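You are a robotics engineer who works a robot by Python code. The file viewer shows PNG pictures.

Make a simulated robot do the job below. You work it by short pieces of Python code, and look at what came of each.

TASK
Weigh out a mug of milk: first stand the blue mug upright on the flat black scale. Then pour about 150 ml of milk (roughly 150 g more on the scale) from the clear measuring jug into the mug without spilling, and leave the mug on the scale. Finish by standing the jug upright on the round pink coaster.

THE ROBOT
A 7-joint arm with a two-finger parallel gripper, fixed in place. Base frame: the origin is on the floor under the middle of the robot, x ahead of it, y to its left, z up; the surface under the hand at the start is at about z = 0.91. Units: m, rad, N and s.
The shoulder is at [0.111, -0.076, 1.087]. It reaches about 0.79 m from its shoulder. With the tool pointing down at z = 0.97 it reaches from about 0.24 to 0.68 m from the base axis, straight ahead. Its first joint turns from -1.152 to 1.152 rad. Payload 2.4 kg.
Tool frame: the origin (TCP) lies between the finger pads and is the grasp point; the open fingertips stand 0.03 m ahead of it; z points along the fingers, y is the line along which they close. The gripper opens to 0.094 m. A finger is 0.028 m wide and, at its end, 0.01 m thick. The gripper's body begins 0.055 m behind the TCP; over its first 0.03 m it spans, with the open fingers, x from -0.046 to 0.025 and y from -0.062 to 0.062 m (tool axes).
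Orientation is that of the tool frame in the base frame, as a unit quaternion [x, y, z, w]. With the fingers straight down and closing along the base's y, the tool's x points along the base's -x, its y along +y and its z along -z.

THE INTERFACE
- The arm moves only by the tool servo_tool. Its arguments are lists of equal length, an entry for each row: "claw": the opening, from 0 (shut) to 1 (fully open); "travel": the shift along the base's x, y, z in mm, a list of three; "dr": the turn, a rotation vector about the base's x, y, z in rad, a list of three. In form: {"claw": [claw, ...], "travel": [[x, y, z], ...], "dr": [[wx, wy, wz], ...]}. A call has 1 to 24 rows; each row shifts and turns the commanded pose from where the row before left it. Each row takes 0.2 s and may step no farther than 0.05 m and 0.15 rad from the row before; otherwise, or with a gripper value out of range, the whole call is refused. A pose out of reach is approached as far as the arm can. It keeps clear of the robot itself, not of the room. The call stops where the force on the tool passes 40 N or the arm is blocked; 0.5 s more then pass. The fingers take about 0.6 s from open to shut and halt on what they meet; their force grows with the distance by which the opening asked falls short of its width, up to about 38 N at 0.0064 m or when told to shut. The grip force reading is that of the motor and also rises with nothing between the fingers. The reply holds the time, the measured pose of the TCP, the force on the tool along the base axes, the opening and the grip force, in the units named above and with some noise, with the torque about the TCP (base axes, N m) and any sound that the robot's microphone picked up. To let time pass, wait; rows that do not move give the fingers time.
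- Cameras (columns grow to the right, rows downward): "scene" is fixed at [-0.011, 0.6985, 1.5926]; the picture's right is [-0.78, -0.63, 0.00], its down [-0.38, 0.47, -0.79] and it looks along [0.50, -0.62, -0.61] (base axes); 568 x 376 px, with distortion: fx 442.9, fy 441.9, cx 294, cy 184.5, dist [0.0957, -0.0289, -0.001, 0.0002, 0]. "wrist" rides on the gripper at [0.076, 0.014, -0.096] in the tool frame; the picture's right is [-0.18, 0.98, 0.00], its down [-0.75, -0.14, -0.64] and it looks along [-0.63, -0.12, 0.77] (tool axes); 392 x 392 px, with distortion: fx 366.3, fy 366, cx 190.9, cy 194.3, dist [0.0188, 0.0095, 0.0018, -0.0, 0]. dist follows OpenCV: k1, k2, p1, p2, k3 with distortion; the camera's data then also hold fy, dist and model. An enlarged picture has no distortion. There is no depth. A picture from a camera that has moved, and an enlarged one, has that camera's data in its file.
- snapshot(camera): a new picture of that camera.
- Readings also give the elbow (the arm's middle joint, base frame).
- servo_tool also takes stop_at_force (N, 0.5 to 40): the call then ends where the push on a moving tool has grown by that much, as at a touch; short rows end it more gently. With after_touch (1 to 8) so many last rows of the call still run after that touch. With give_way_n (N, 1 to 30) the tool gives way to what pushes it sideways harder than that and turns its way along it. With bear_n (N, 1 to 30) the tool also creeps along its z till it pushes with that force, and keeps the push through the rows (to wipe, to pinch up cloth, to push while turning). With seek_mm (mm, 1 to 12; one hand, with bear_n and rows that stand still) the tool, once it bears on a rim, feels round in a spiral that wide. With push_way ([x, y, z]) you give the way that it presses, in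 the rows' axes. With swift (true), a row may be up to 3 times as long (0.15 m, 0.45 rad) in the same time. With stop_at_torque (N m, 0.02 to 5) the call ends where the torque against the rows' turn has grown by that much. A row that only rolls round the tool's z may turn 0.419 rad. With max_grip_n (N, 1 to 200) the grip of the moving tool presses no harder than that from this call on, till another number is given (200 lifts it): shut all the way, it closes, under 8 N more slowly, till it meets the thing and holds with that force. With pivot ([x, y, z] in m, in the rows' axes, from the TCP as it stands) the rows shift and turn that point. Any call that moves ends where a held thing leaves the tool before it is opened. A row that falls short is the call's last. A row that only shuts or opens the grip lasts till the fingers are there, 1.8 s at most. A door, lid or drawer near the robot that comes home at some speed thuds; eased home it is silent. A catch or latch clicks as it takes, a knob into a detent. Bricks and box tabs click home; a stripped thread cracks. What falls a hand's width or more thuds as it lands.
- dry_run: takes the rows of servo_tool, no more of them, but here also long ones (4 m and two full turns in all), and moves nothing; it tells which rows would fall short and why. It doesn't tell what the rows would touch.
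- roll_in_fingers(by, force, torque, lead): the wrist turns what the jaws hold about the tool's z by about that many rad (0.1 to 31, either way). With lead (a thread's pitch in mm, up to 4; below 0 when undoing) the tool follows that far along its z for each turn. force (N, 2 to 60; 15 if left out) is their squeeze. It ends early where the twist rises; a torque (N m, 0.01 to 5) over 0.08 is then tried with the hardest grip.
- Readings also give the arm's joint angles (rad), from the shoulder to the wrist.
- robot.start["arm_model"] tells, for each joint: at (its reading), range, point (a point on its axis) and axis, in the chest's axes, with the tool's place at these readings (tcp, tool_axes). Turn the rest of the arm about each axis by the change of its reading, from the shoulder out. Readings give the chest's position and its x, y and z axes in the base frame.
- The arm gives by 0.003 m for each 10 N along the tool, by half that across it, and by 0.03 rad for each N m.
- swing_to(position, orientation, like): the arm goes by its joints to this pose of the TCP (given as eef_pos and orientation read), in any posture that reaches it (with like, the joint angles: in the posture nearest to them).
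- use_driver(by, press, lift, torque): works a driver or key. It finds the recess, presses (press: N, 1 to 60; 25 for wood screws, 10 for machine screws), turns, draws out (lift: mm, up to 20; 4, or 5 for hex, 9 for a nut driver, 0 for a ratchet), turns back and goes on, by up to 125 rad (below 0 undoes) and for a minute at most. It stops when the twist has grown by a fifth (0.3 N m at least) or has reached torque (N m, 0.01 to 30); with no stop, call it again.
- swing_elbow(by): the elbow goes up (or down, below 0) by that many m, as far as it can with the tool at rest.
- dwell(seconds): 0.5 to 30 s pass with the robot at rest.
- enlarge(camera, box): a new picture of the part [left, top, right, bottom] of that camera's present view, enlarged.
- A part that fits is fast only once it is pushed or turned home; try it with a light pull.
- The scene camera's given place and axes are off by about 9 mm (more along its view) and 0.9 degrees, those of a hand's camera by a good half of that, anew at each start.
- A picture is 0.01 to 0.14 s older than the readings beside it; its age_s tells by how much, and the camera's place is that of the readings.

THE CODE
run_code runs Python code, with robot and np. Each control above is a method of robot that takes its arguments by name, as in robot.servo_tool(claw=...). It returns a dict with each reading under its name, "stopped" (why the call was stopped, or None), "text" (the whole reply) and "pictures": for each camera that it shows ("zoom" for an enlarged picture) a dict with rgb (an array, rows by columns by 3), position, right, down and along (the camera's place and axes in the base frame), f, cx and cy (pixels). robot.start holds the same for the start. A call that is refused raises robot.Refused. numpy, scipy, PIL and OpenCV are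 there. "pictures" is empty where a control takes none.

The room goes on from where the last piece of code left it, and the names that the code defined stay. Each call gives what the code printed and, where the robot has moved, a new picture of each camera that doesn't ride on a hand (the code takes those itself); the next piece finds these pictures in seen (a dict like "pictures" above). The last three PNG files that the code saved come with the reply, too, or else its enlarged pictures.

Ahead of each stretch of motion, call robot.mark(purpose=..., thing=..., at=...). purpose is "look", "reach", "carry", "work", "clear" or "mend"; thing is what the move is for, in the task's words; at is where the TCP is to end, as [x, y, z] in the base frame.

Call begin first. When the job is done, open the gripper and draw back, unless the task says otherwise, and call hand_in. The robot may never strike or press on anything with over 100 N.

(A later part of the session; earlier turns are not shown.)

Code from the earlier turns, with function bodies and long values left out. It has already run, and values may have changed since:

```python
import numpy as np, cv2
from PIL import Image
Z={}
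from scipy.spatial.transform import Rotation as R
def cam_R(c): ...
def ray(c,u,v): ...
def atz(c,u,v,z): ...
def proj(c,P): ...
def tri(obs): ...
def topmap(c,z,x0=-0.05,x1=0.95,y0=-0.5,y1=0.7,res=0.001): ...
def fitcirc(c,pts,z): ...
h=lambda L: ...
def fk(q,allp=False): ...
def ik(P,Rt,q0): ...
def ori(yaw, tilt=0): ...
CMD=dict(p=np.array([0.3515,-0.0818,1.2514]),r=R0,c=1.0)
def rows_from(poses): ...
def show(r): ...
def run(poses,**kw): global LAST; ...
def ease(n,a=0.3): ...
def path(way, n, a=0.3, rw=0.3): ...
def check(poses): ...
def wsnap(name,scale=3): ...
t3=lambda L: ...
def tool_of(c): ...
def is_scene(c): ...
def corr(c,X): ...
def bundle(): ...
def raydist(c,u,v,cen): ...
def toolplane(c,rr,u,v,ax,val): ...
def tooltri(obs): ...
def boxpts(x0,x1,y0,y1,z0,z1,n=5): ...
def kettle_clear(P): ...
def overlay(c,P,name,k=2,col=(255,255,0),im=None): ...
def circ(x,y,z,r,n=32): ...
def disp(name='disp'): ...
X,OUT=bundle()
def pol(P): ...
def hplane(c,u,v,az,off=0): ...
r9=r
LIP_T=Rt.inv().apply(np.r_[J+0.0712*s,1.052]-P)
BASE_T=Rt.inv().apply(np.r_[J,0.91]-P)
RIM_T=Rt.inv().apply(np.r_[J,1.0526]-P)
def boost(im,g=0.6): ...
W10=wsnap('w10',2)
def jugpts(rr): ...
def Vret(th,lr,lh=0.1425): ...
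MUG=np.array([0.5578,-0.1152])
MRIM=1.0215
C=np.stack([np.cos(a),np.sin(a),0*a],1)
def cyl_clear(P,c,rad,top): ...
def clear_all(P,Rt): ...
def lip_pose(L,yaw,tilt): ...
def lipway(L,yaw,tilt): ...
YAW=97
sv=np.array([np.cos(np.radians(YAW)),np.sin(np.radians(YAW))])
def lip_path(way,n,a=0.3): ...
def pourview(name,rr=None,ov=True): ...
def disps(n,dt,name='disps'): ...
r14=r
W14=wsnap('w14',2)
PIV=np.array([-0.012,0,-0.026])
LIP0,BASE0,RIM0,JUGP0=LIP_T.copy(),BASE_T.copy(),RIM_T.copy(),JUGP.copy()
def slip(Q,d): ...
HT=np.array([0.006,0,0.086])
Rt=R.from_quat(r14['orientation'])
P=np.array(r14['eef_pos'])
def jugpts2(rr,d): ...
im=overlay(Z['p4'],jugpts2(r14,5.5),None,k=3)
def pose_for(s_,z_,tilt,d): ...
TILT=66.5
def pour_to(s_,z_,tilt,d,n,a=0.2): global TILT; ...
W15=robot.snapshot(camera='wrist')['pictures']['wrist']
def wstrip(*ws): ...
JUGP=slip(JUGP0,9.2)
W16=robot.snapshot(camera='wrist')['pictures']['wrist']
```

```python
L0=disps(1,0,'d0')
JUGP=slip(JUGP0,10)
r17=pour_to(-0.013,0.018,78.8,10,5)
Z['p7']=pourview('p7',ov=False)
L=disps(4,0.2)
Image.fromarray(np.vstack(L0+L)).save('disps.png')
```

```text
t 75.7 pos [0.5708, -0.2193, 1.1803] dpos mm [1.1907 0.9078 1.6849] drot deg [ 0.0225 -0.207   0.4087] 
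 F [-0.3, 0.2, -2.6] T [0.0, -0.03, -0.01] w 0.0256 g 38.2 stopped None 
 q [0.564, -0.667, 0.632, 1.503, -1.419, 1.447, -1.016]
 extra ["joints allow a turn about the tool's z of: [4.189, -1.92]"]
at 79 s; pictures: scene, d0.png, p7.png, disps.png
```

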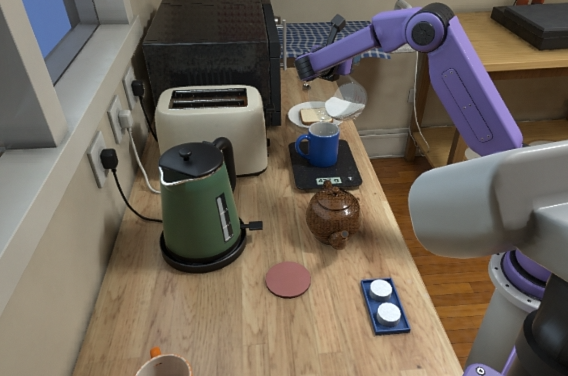

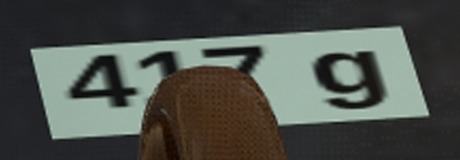

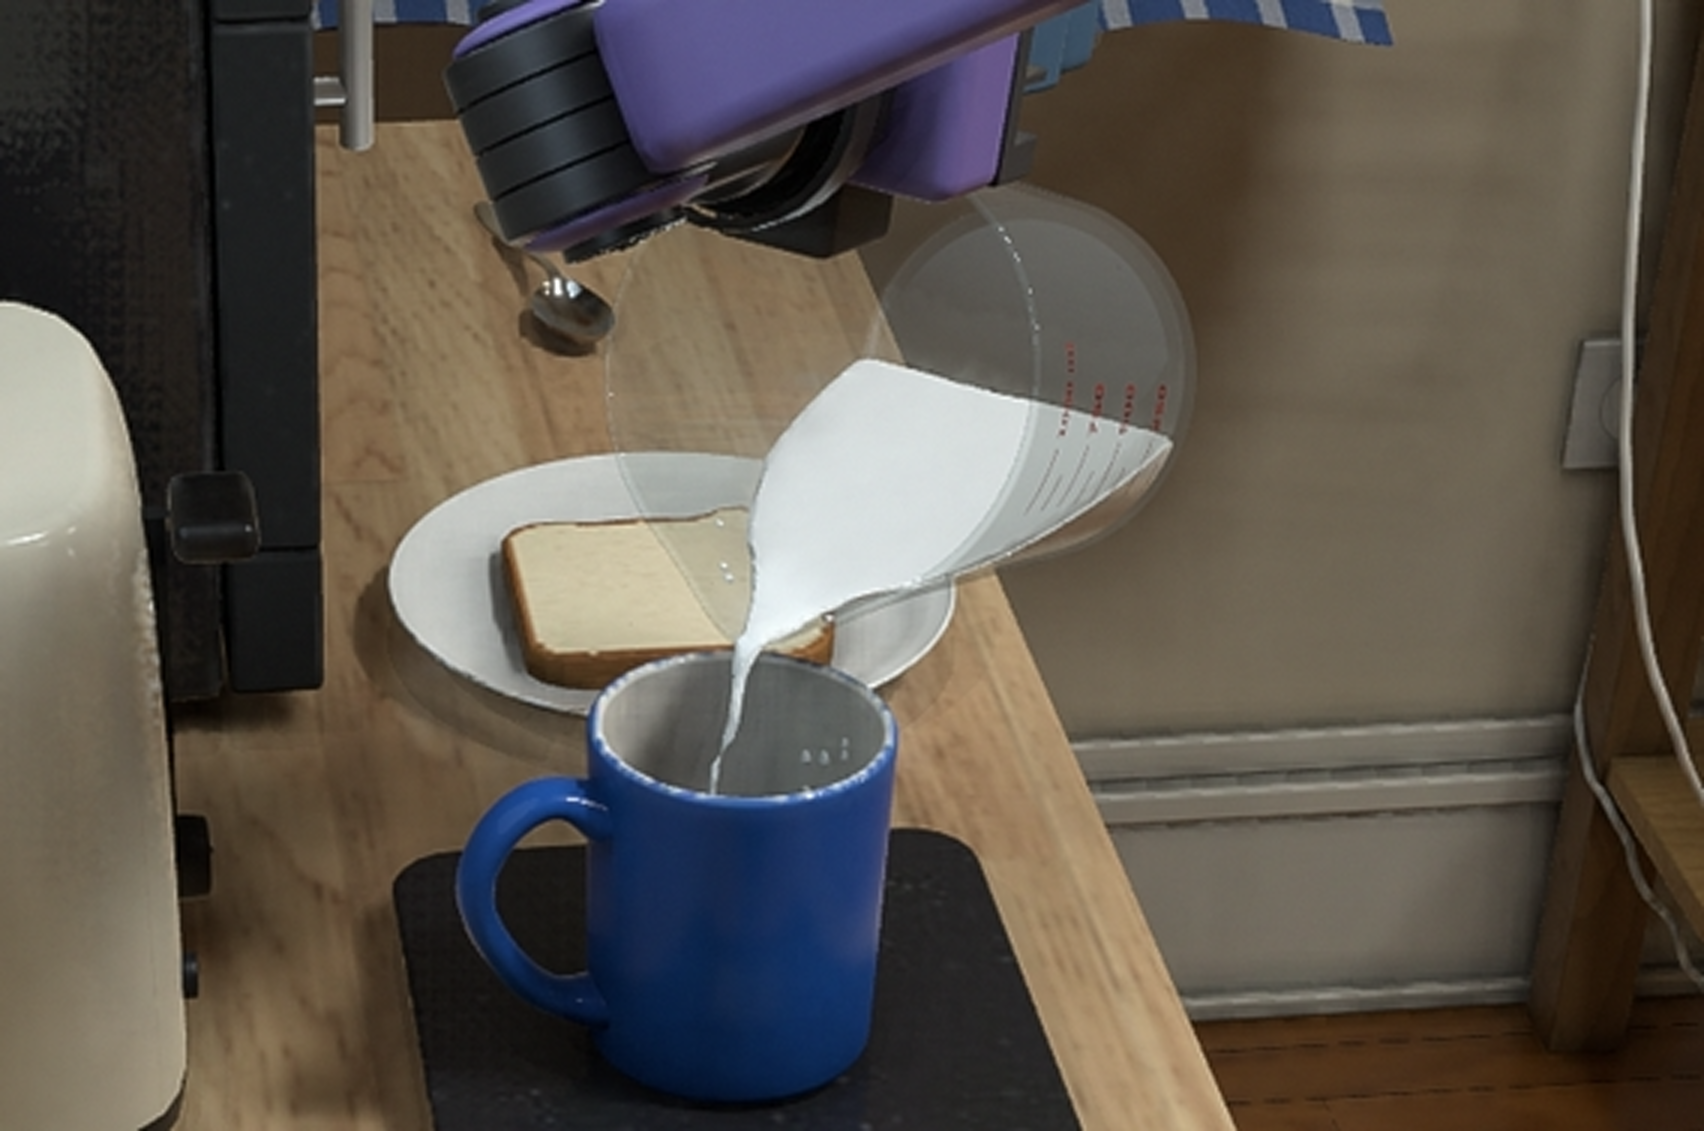

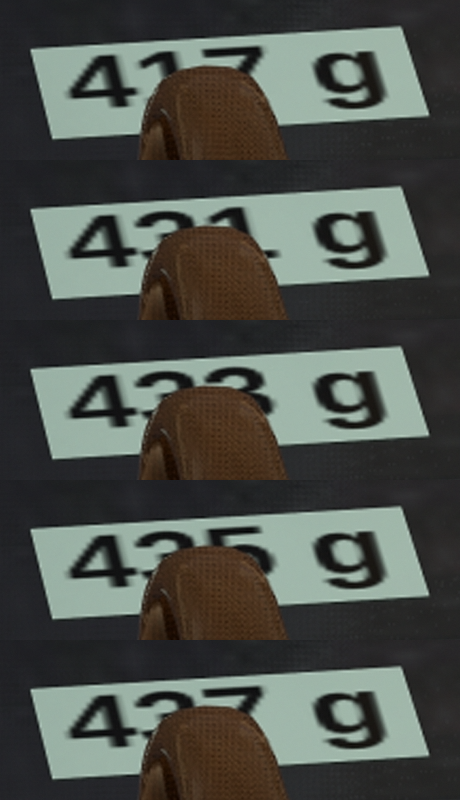

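```python
L0=disps(1,0,'d0')
r18=pour_to(-0.013,0.018,79.5,10,3)
Z['p8']=pourview('p8',ov=False)
L=disps(3,0.2)
Image.fromarray(np.vstack(L0+L)).save('disps.png')
```

```text
t 81.7 pos [0.57, -0.2177, 1.181] dpos mm [0.5986 0.8141 1.261 ] drot deg [-0.0946  0.0703  0.3217] 
 F [0.4, 0.7, -3.6] T [-0.02, -0.05, -0.01] w 0.0259 g 38.0 stopped None 
 q [0.562, -0.67, 0.63, 1.511, -1.428, 1.459, -1.009]
 extra ["joints allow a turn about the tool's z of: [4.189, -1.92]"]
at 82 s; pictures: scene, d0.png, p8.png, disps.png
```

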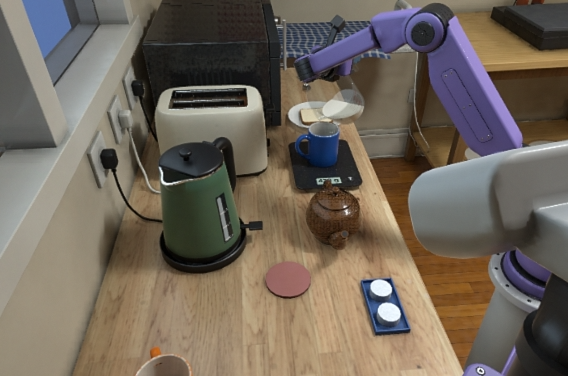

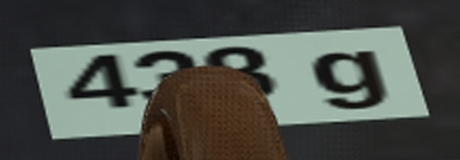

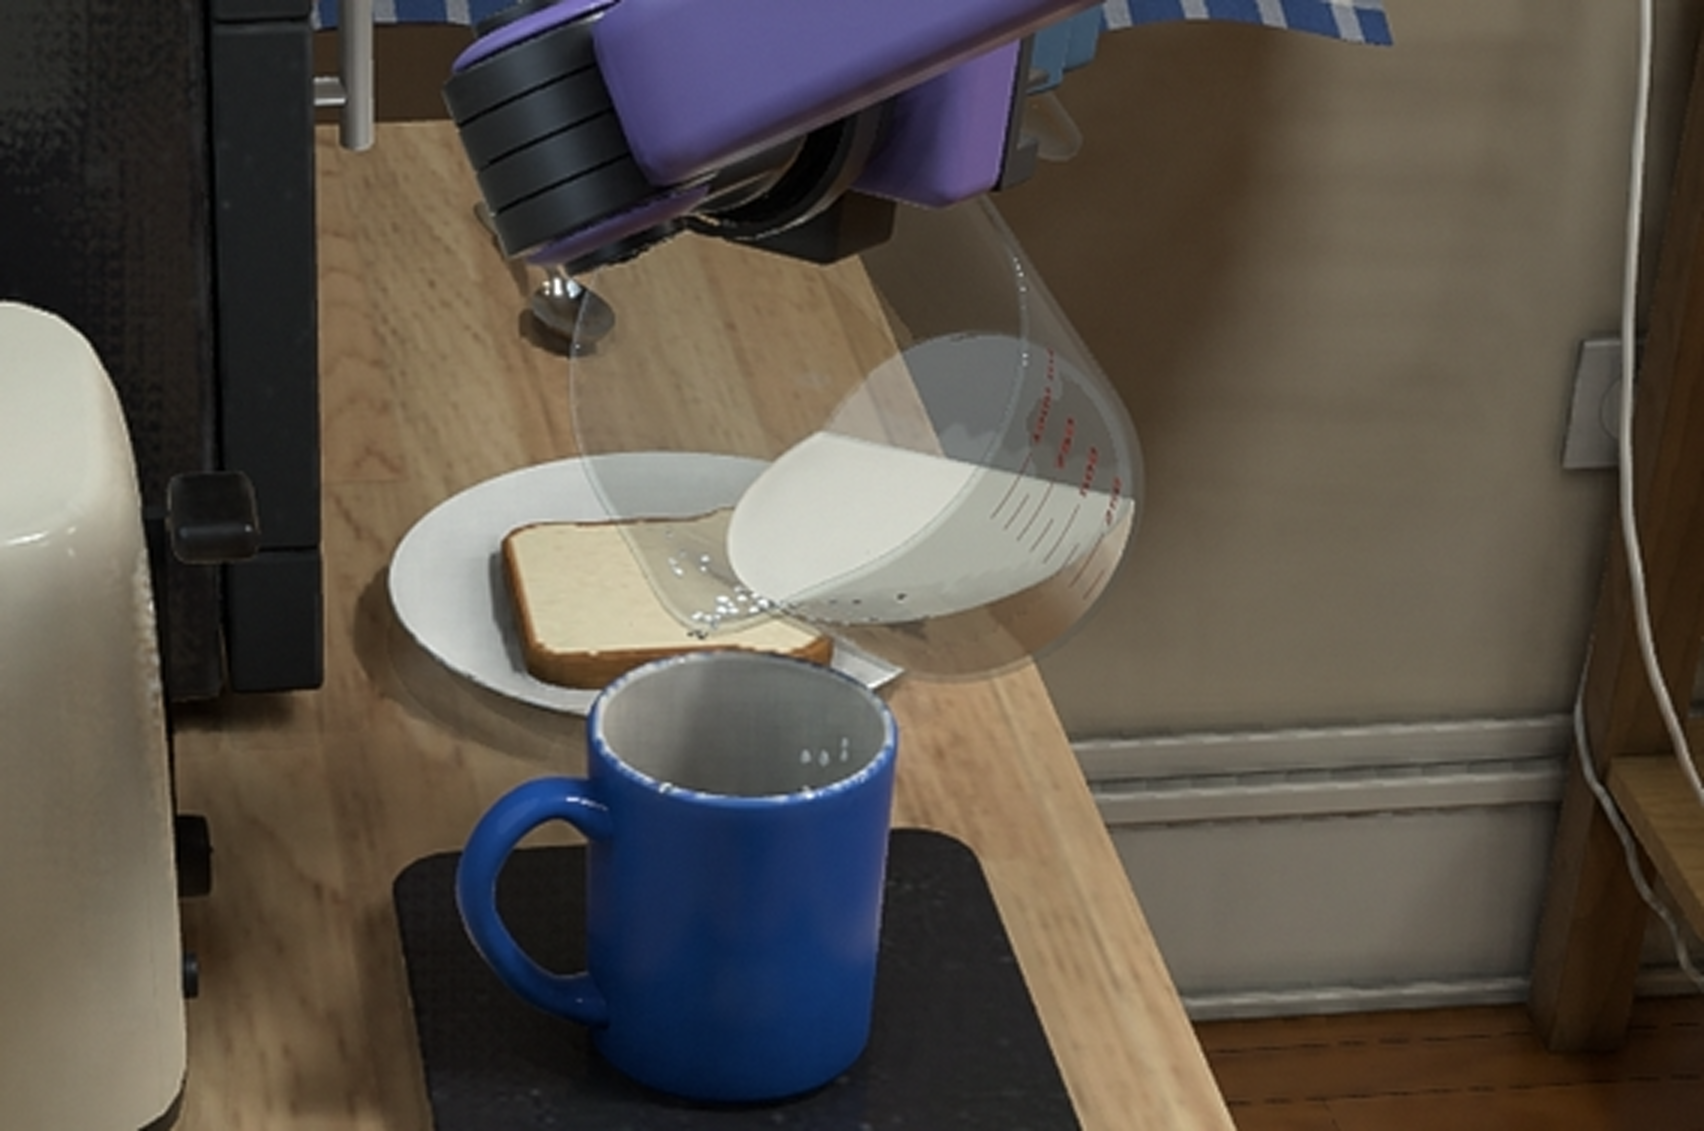

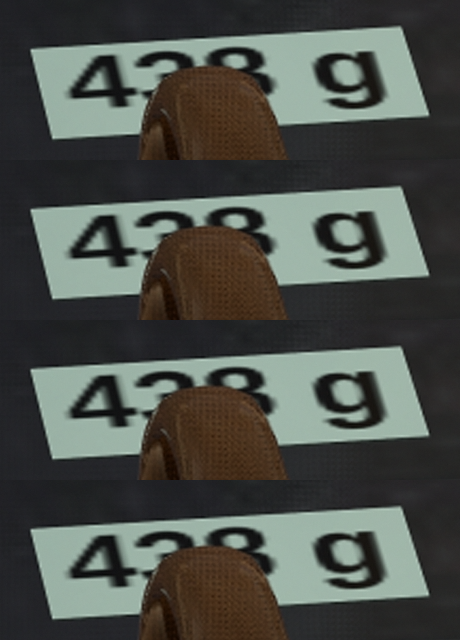

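```python
W18=robot.snapshot(camera='wrist')['pictures']['wrist']
c=robot.enlarge(camera='wrist',box=[100,95,300,295])['pictures']['zoom']; Z['g5']=c
Image.fromarray(boost(c['rgb'],0.8)).resize((1176,1176),Image.LANCZOS).save('g5.png')
Z['p9']=pourview('p9',ov=False)
im=overlay(Z['p9'],jugpts2(r18,25),None,k=3); _=overlay(Z['p9'],jugpts2(r18,21),'p9',k=3,col=(255,0,0),im=im)
c=robot.enlarge(camera='scene',box=[315,40,375,85])['pictures']['zoom']; Z['g6']=c
Image.fromarray(boost(c['rgb'],0.7)).resize((1136,754),Image.LANCZOS).save('g6.png')
Rt=R.from_quat(r18['orientation']);P=np.array(r18['eef_pos'])
for d in (20,23,26,30):
    JUGP=slip(JUGP0,d);L=P+Rt.apply(slip(LIP0,d)); print(d,(proj(corr(c,X),P+Rt.apply(slip(HT,d)))[0])*2,(proj(corr(Z['g5'],X),P+Rt.apply(slip(HT,d)))[0])*3,'lip',np.dot(L[:2]-MUG,sv).round(4),(L[2]-MRIM).round(4),clear_all(P,Rt))
```

```text
20 [812.1337 392.9147] [562.9458 246.4907] lip 0.0099 0.0321 [0.016 0.181 0.293 0.157 0.073 0.104 0.997]
23 [802.6045 431.0885] [573.7639 303.8236] lip 0.0161 0.0368 [0.014 0.181 0.293 0.157 0.071 0.104 0.995]
26 [792.4006 468.9728] [584.2566 360.8101] lip 0.022 0.0417 [0.011 0.179 0.293 0.157 0.068 0.104 0.993]
30 [777.7865 518.9026] [597.7812 436.3944] lip 0.0295 0.0488 [0.007 0.175 0.293 0.157 0.065 0.105 0.991]
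at 82 s; pictures: g5.png, p9.png, g6.png
```

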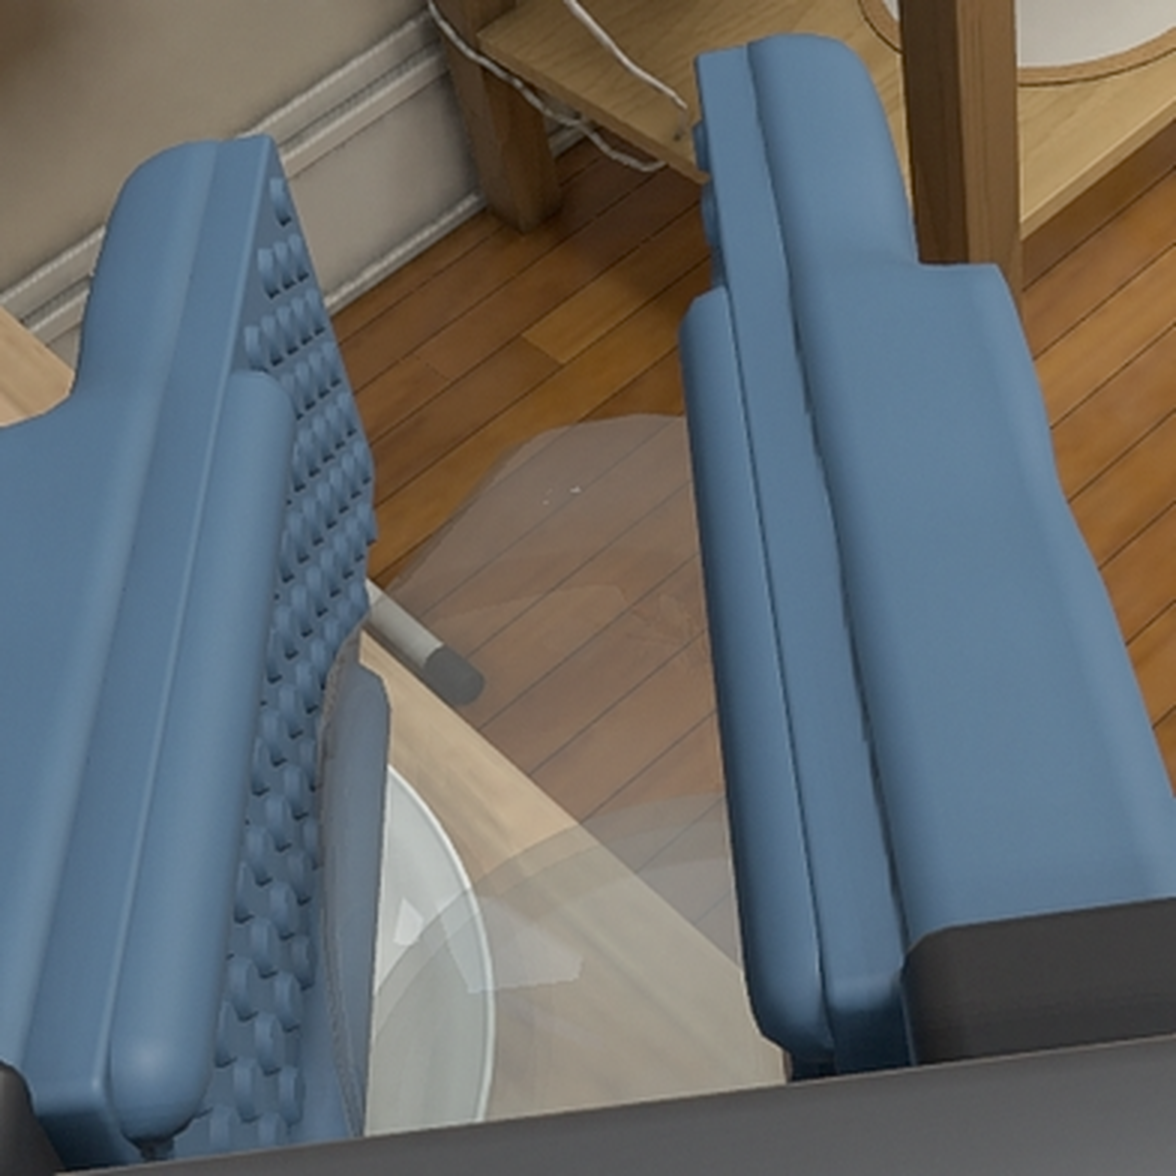

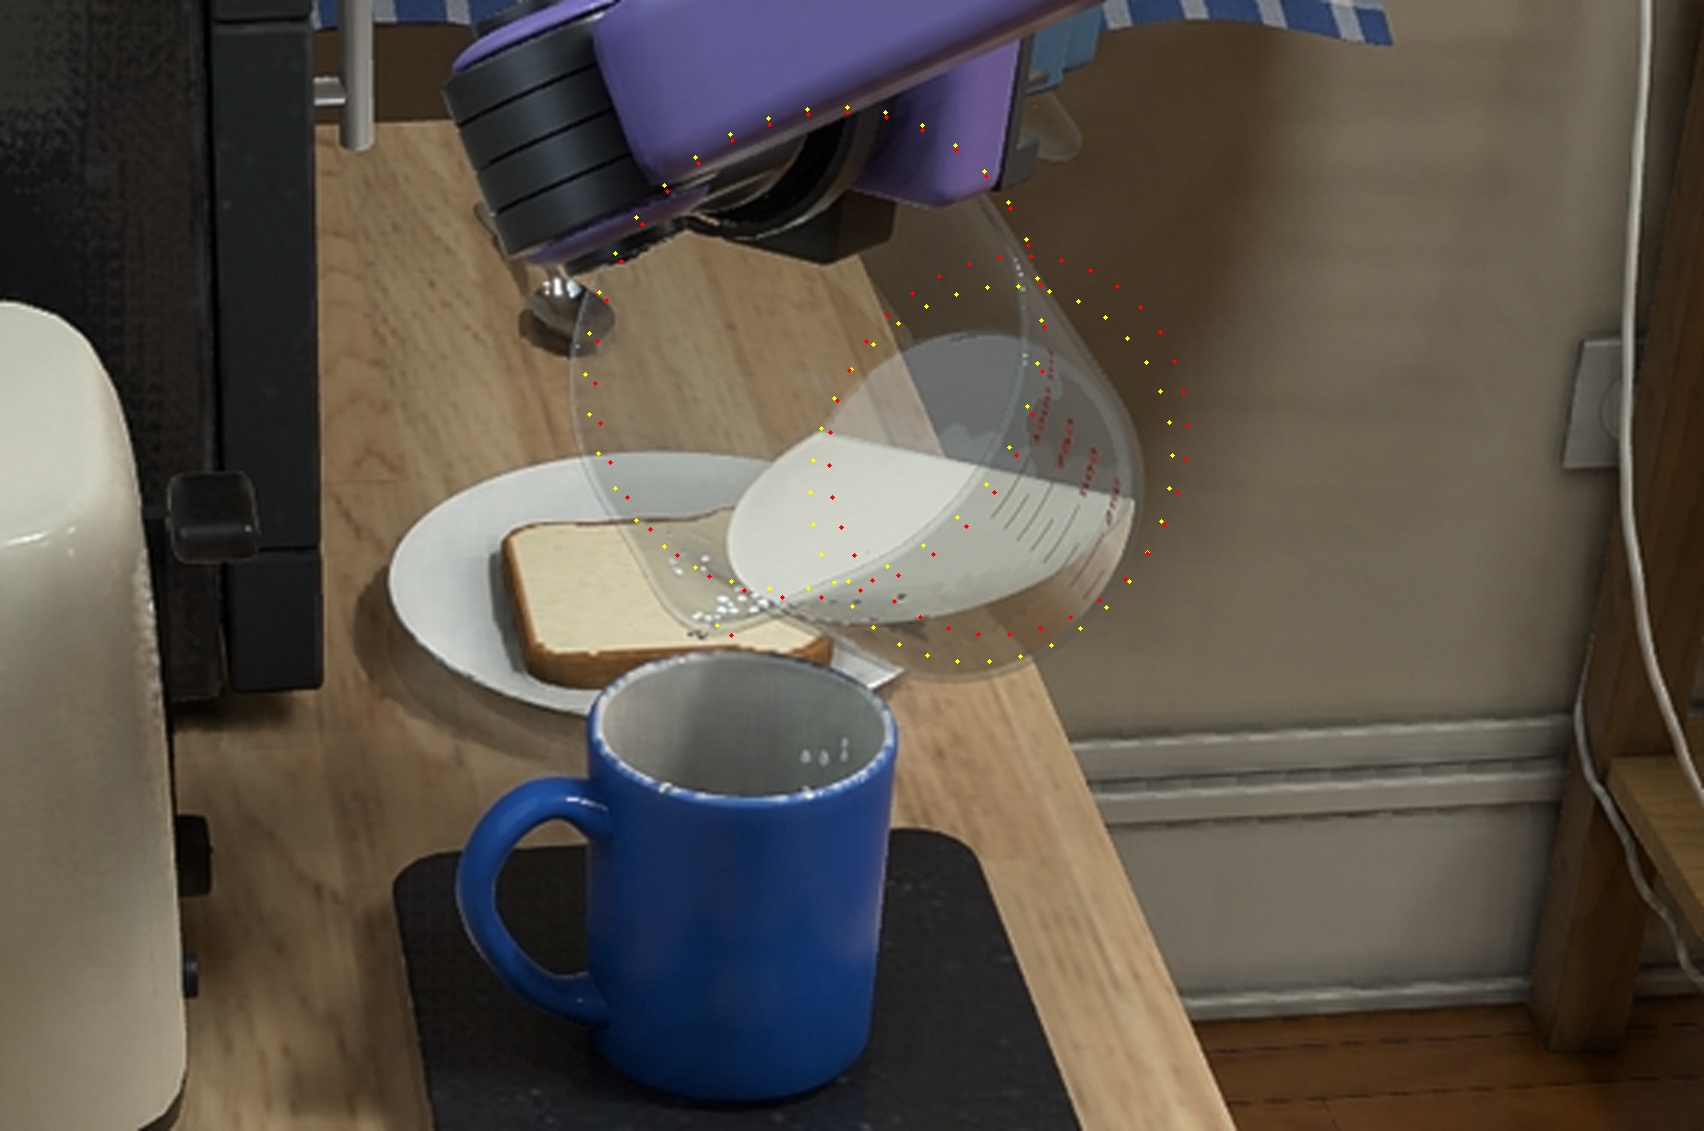

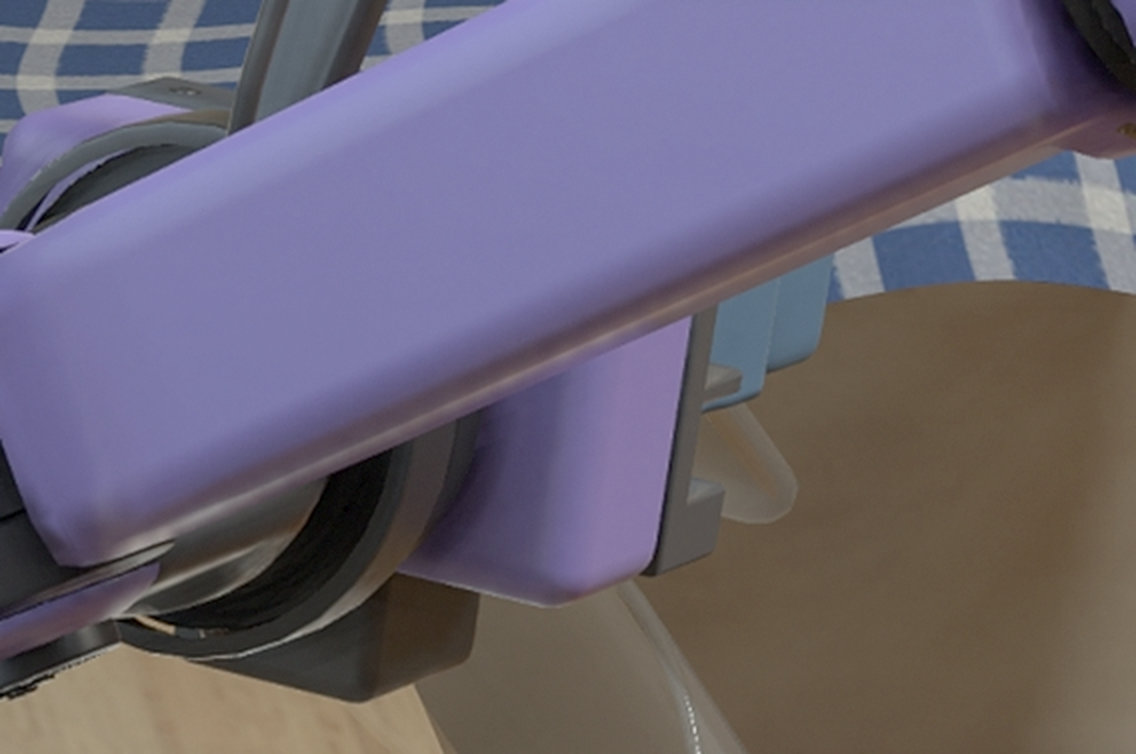

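```python
import matplotlib; matplotlib.use('Agg'); import matplotlib.pyplot as plt
def tp(c,rr,pts,y): return np.array([toolplane(c,rr,u,v,1,y) for u,v in t3(pts)])
e0=np.vstack([tp(Z['g1'],r9,[(368,25),(345,190),(325,320),(300,480),(275,620),(252,780),(243,900),(245,1050),(255,1160)],-0.0108),tp(Z['g2'],r9,[(237,280),(238,450),(255,640),(285,800),(320,950),(345,1020)],-0.0108)])
e1=tp(Z['g5'],r18,[(500,460),(455,515),(400,580),(365,635),(335,680),(322,760),(323,860),(332,970),(350,1070),(362,1130)],-0.0108)
ri=tp(Z['g5'],r18,[(388,700),(378,850),(370,1000),(364,1130)],-0.0104)
ro=tp(Z['g5'],r18,[(293,420),(270,620),(240,850),(208,1100)],-0.0104)
fi=tp(Z['g5'],r18,[(268,137),(372,468),(232,372),(355,662)],-0.013)
plt.figure(figsize=(8,10))
for e,l in ((e0,'handle edge at grasp'),(e1,'handle edge now'),(slip(e0,27.5),'grasp edge turned 27.5'),(slip(e0,10),'10'),(ri,'inner ridge'),(ro,'outer ridge')): plt.plot(e[:,0],e[:,2],'.-',label=l)
plt.plot(fi[:,0],fi[:,2],'k+');plt.gca().invert_yaxis();plt.axis('equal');plt.grid();plt.legend();plt.savefig('plot.png')
print(e1,ri,ro,fi,sep='\n')
```

```text
Traceback (most recent call last):
  File "code39", line 2, in <module>
    import matplotlib; matplotlib.use('Agg'); import matplotlib.pyplot as plt
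    ^^^^^^^^^^^^^^^^^
ModuleNotFoundError: No module named 'matplotlib'
at 82 s; pictures: none, as the robot has not moved
```

```python
def tp(c,rr,pts,y): return np.array([toolplane(c,rr,u,v,1,y) for u,v in t3(pts)])
e0=np.vstack([tp(Z['g1'],r9,[(368,25),(345,190),(325,320),(300,480),(275,620),(252,780),(243,900),(245,1050),(255,1160)],-0.0108),tp(Z['g2'],r9,[(255,640),(285,800),(320,950),(345,1020)],-0.0108)])
e1=tp(Z['g5'],r18,[(500,460),(455,515),(400,580),(365,635),(335,680),(322,760),(323,860),(332,970),(350,1070),(362,1130)],-0.0108)
ri=tp(Z['g5'],r18,[(388,700),(378,850),(370,1000),(364,1130)],-0.0104)
ro=tp(Z['g5'],r18,[(293,420),(270,620),(240,850),(208,1100)],-0.0104)
fi=tp(Z['g5'],r18,[(268,137),(372,468),(232,372),(355,662)],-0.013)
def plot2(curves,name='plot.png'):
    im=np.full((1100,1000,3),255,'u1'); f=lambda p:(int(600+p[0]*7000),int(420+p[2]*7000))
    for g_ in np.arange(-0.08,0.1,0.01):
        cv2.line(im,f([g_,0,-1]),f([g_,0,1]),(225,225,225),1);cv2.line(im,f([-1,0,g_]),f([1,0,g_]),(225,225,225),1)
        cv2.putText(im,f'{g_*1000:.0f}',(f([g_,0,0])[0],12),0,.4,(0,0,0));cv2.putText(im,f'{g_*1000:.0f}',(2,f([0,0,g_])[1]),0,.4,(0,0,0))
    for e,col,line in curves:
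        for i,p in enumerate(e):
            cv2.circle(im,f(p),3,col,-1)
            if line and i: cv2.line(im,f(e[i-1]),f(p),col,1)
    Image.fromarray(im).save(name)
plot2([(e0,(0,0,255),1),(e1,(255,0,0),1),(slip(e0,27.5),(0,160,0),1),(slip(e0,10),(200,200,0),1),(ri,(0,0,0),1),(ro,(0,0,0),1),(fi,(120,0,120),0)])
print(e0,e1,ri,ro,fi,sep='\n')
```

```text
[[ 0.0045 -0.0108  0.0679]
 [ 0.0049 -0.0108  0.0465]
 [ 0.0053 -0.0108  0.0319]
 [ 0.0059 -0.0108  0.0166]
 [ 0.0067 -0.0108  0.0047]
 [ 0.0068 -0.0108 -0.0062]
 [ 0.0061 -0.0108 -0.0125]
 [ 0.0038 -0.0108 -0.0184]
 [ 0.0013 -0.0108 -0.0217]
 [-0.     -0.0108 -0.0233]
 [-0.0046 -0.0108 -0.0261]
 [-0.0097 -0.0108 -0.0281]
 [-0.0131 -0.0108 -0.0284]]
[[-0.0559 -0.0108  0.0836]
 [-0.0371 -0.0108  0.0509]
 [-0.0212 -0.0108  0.0234]
 [-0.0138 -0.0108  0.0092]
 [-0.0086 -0.0108 -0.0007]
 [-0.0076 -0.0108 -0.0084]
 [-0.0094 -0.0108 -0.0143]
 [-0.0128 -0.0108 -0.0193]
 [-0.0175 -0.0108 -0.0224]
 [-0.0206 -0.0108 -0.024 ]]
[[-0.0188 -0.0104  0.0082]
 [-0.0187 -0.0104 -0.0052]
 [-0.0191 -0.0104 -0.0163]
 [-0.0196 -0.0104 -0.0248]]
[[ 0.0049 -0.0104  0.007 ]
 [ 0.0044 -0.0104 -0.0101]
 [ 0.0043 -0.0104 -0.0263]
 [ 0.0041 -0.0104 -0.0402]]
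[[ 0.0096 -0.013   0.0333]
 [-0.0193 -0.013   0.0348]
 [ 0.0087 -0.013   0.0072]
 [-0.0192 -0.013   0.0129]]
at 82 s; pictures: plot.png
```

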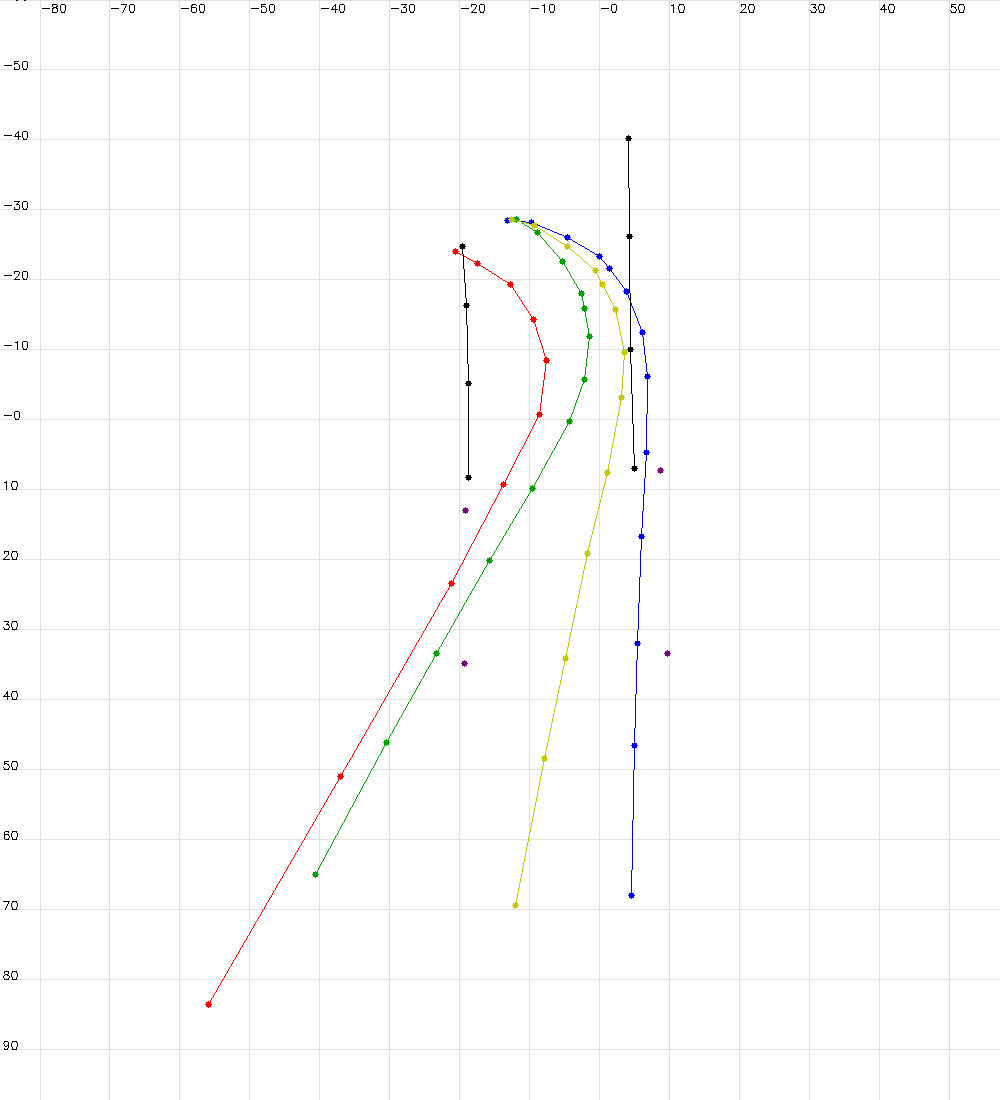

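```python
slip_old=slip
def slip(Q,d): return PIV+R.from_euler('y',-d,degrees=True).apply(Q-PIV)+np.array([-0.004,0,0.001])
ps=path([[*CMD['p'],YAW,TILT,0],[*pose_for(-0.012,0.030,90,28.5),YAW,90,0]],11,a=0.35)
for d in (26.5,32,37):
    JUGP=slip(JUGP0,d); print(d,clear_all(*ps[-1][:2]))
JUGP=slip(JUGP0,26.5); print(np.array([clear_all(P,Rt) for P,Rt,c in ps]).min(0))
q=np.array(r18['joint angles'])
for t,d in ((90,28.5),(97,28),(103,33)):
    q,e=ik(pose_for(-0.012,0.028,t,d),ori(YAW,t),q); pts=fk(q,True)[2]; print(t,q,round(e,4),'wrist',pts[5],'elbow',pts[3])
check(ps)
robot.mark(purpose='mend',thing='clear measuring jug: tilt it again after it swung in the fingers, to pour the rest',at=[float(x) for x in pose_for(-0.012,0.028,97,28)])
r19=run(ps); TILT=90
Z['p10']=pourview('p10',ov=False)
_=overlay(Z['p10'],jugpts2(r19,28.5),'p10',k=3)
c=robot.enlarge(camera='wrist',box=[100,95,300,295])['pictures']['zoom']; Z['g7']=c
Image.fromarray(np.hstack([cv2.resize(boost(k['rgb'],0.8)[100:,60:290],None,fx=3,fy=3,interpolation=cv2.INTER_CUBIC) for k in (Z['g5'],c)])).save('g7.png')
L=disps(1,0)
```

```text
26.5 [0.026 0.157 0.282 0.162 0.063 0.103 1.001]
32 [0.024 0.157 0.282 0.162 0.063 0.103 0.996]
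37 [0.021 0.157 0.282 0.162 0.063 0.104 0.993]
[0.007 0.157 0.282 0.157 0.063 0.103 0.987]
90 [ 0.5832 -0.6687  0.6892  1.5246 -1.5927  1.5414 -0.9275] 0.0 wrist [ 0.547  -0.036   1.1886] elbow [ 0.3168 -0.0557  1.3284]
97 [ 0.566  -0.6872  0.7057  1.5442 -1.6665  1.6467 -0.8954] 0.0 wrist [ 0.5449 -0.0188  1.1769] elbow [ 0.3207 -0.046   1.325 ]
103 [ 0.5669 -0.6902  0.7396  1.5543 -1.7413  1.7211 -0.8608] 0.0 wrist [ 0.5448 -0.0179  1.1599] elbow [ 0.3274 -0.0449  1.3178]
n 11 max step mm 2.442616673389809 max rad 0.025110665918021798
every row is in reach
t 84.3 pos [0.5721, -0.2325, 1.1918] dpos mm [0.9722 0.0749 1.2401] drot deg [ 0.3033 -0.2683  0.2777] 
 F [-1.0, -0.2, -2.8] T [-0.05, -0.02, 0.02] w 0.0259 g 37.7 stopped None 
 q [0.576, -0.661, 0.677, 1.529, -1.592, 1.534, -0.932]
 extra ["joints allow a turn about the tool's z of: [4.014, -2.094]"]
at 85 s; pictures: scene, p10.png, g7.png, disps.png
```

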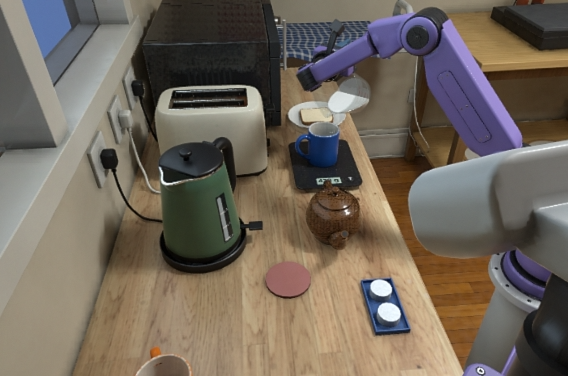

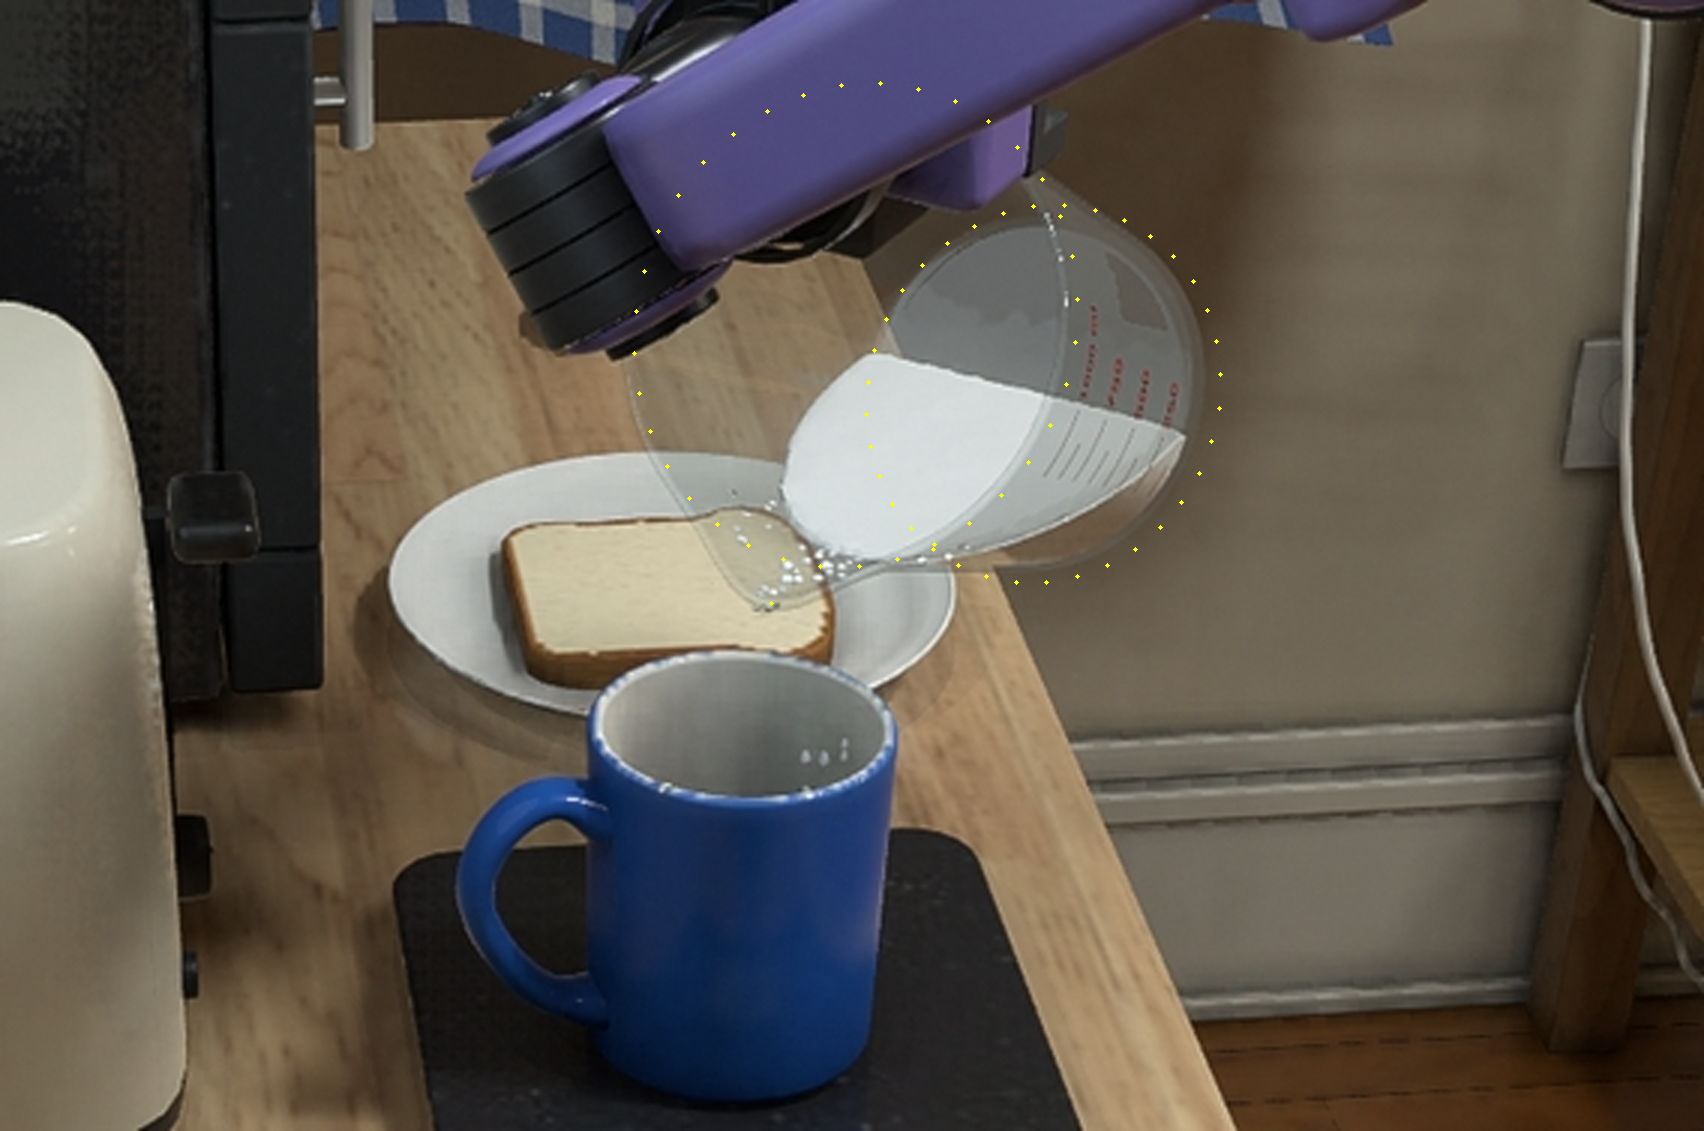

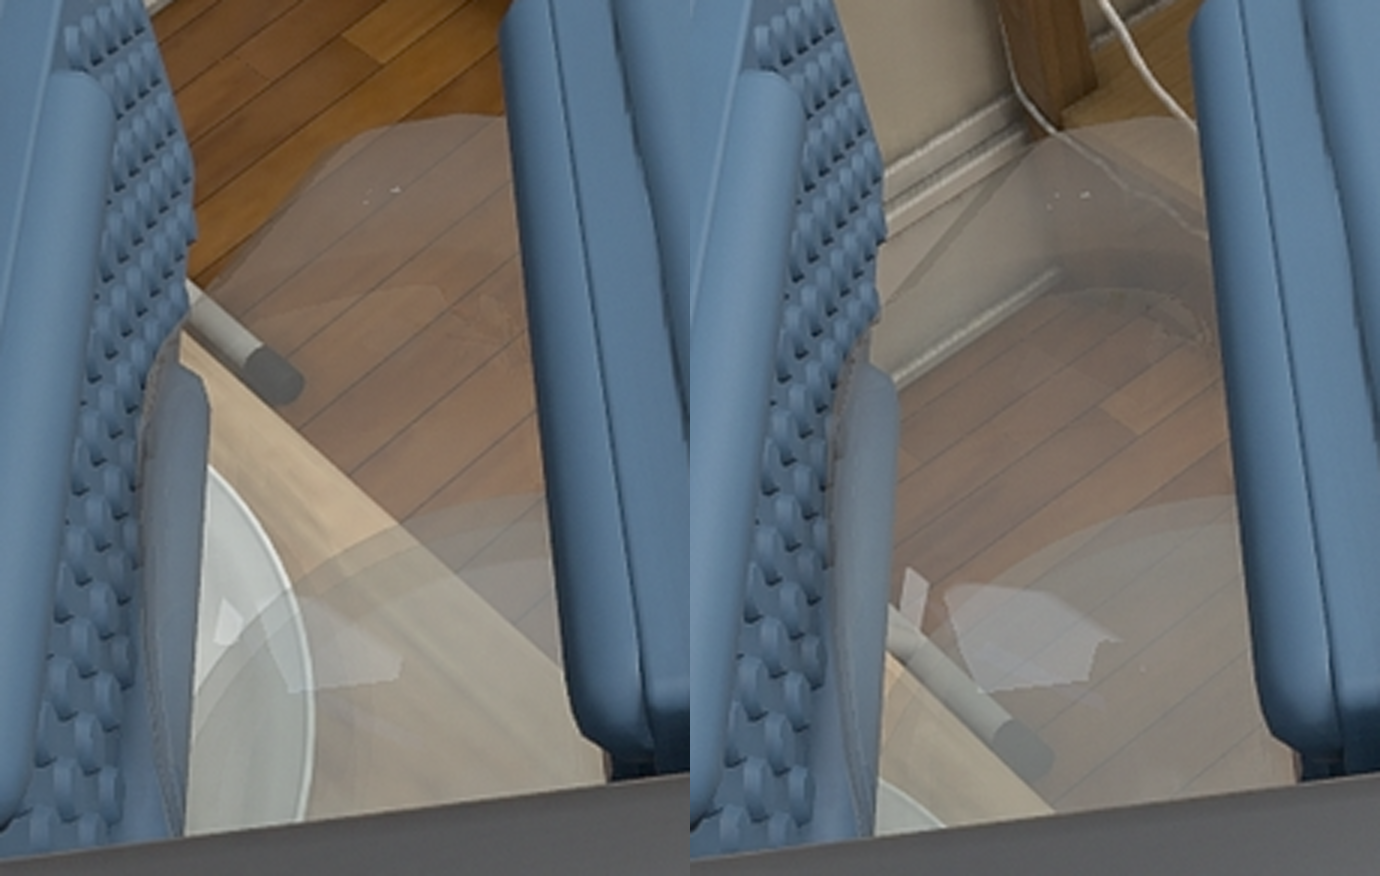

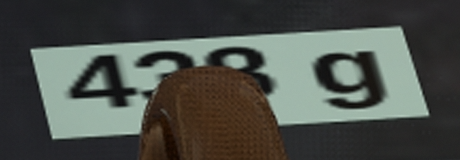

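```python
robot.mark(purpose='work',thing='clear measuring jug: pour the last milk into the blue mug',at=[float(x) for x in pose_for(-0.011,0.022,95.6,26.7)])
JUGP=slip(JUGP0,26.7); print(clear_all(pose_for(-0.011,0.022,95.6,26.7),ori(YAW,95.6)))
r20=pour_to(-0.011,0.022,95.6,26.7,10,a=0.35)
Z['p11']=pourview('p11',ov=False)
L=disps(4,0.25)
c=robot.enlarge(camera='wrist',box=[100,95,300,295])['pictures']['zoom']; Z['g8']=c
Image.fromarray(np.hstack([cv2.resize(boost(k['rgb'],0.8)[100:,60:290],None,fx=3,fy=3,interpolation=cv2.INTER_CUBIC) for k in (Z['g7'],c)])).save('g7.png')
```

```text
[0.022 0.137 0.263 0.143 0.051 0.103 1.009]
t 86.9 pos [0.569, -0.2137, 1.1952] dpos mm [ 0.213  -0.1893  0.8298] drot deg [ 0.0941 -0.1108  0.0083] 
 F [-0.3, -0.2, -2.9] T [0.04, 0.0, -0.01] w 0.0259 g 38.2 stopped None 
 q [0.553, -0.675, 0.702, 1.548, -1.646, 1.632, -0.892]
 extra ["joints allow a turn about the tool's z of: [4.014, -2.094]"]
at 91 s; pictures: scene, p11.png, disps.png, g7.png
```

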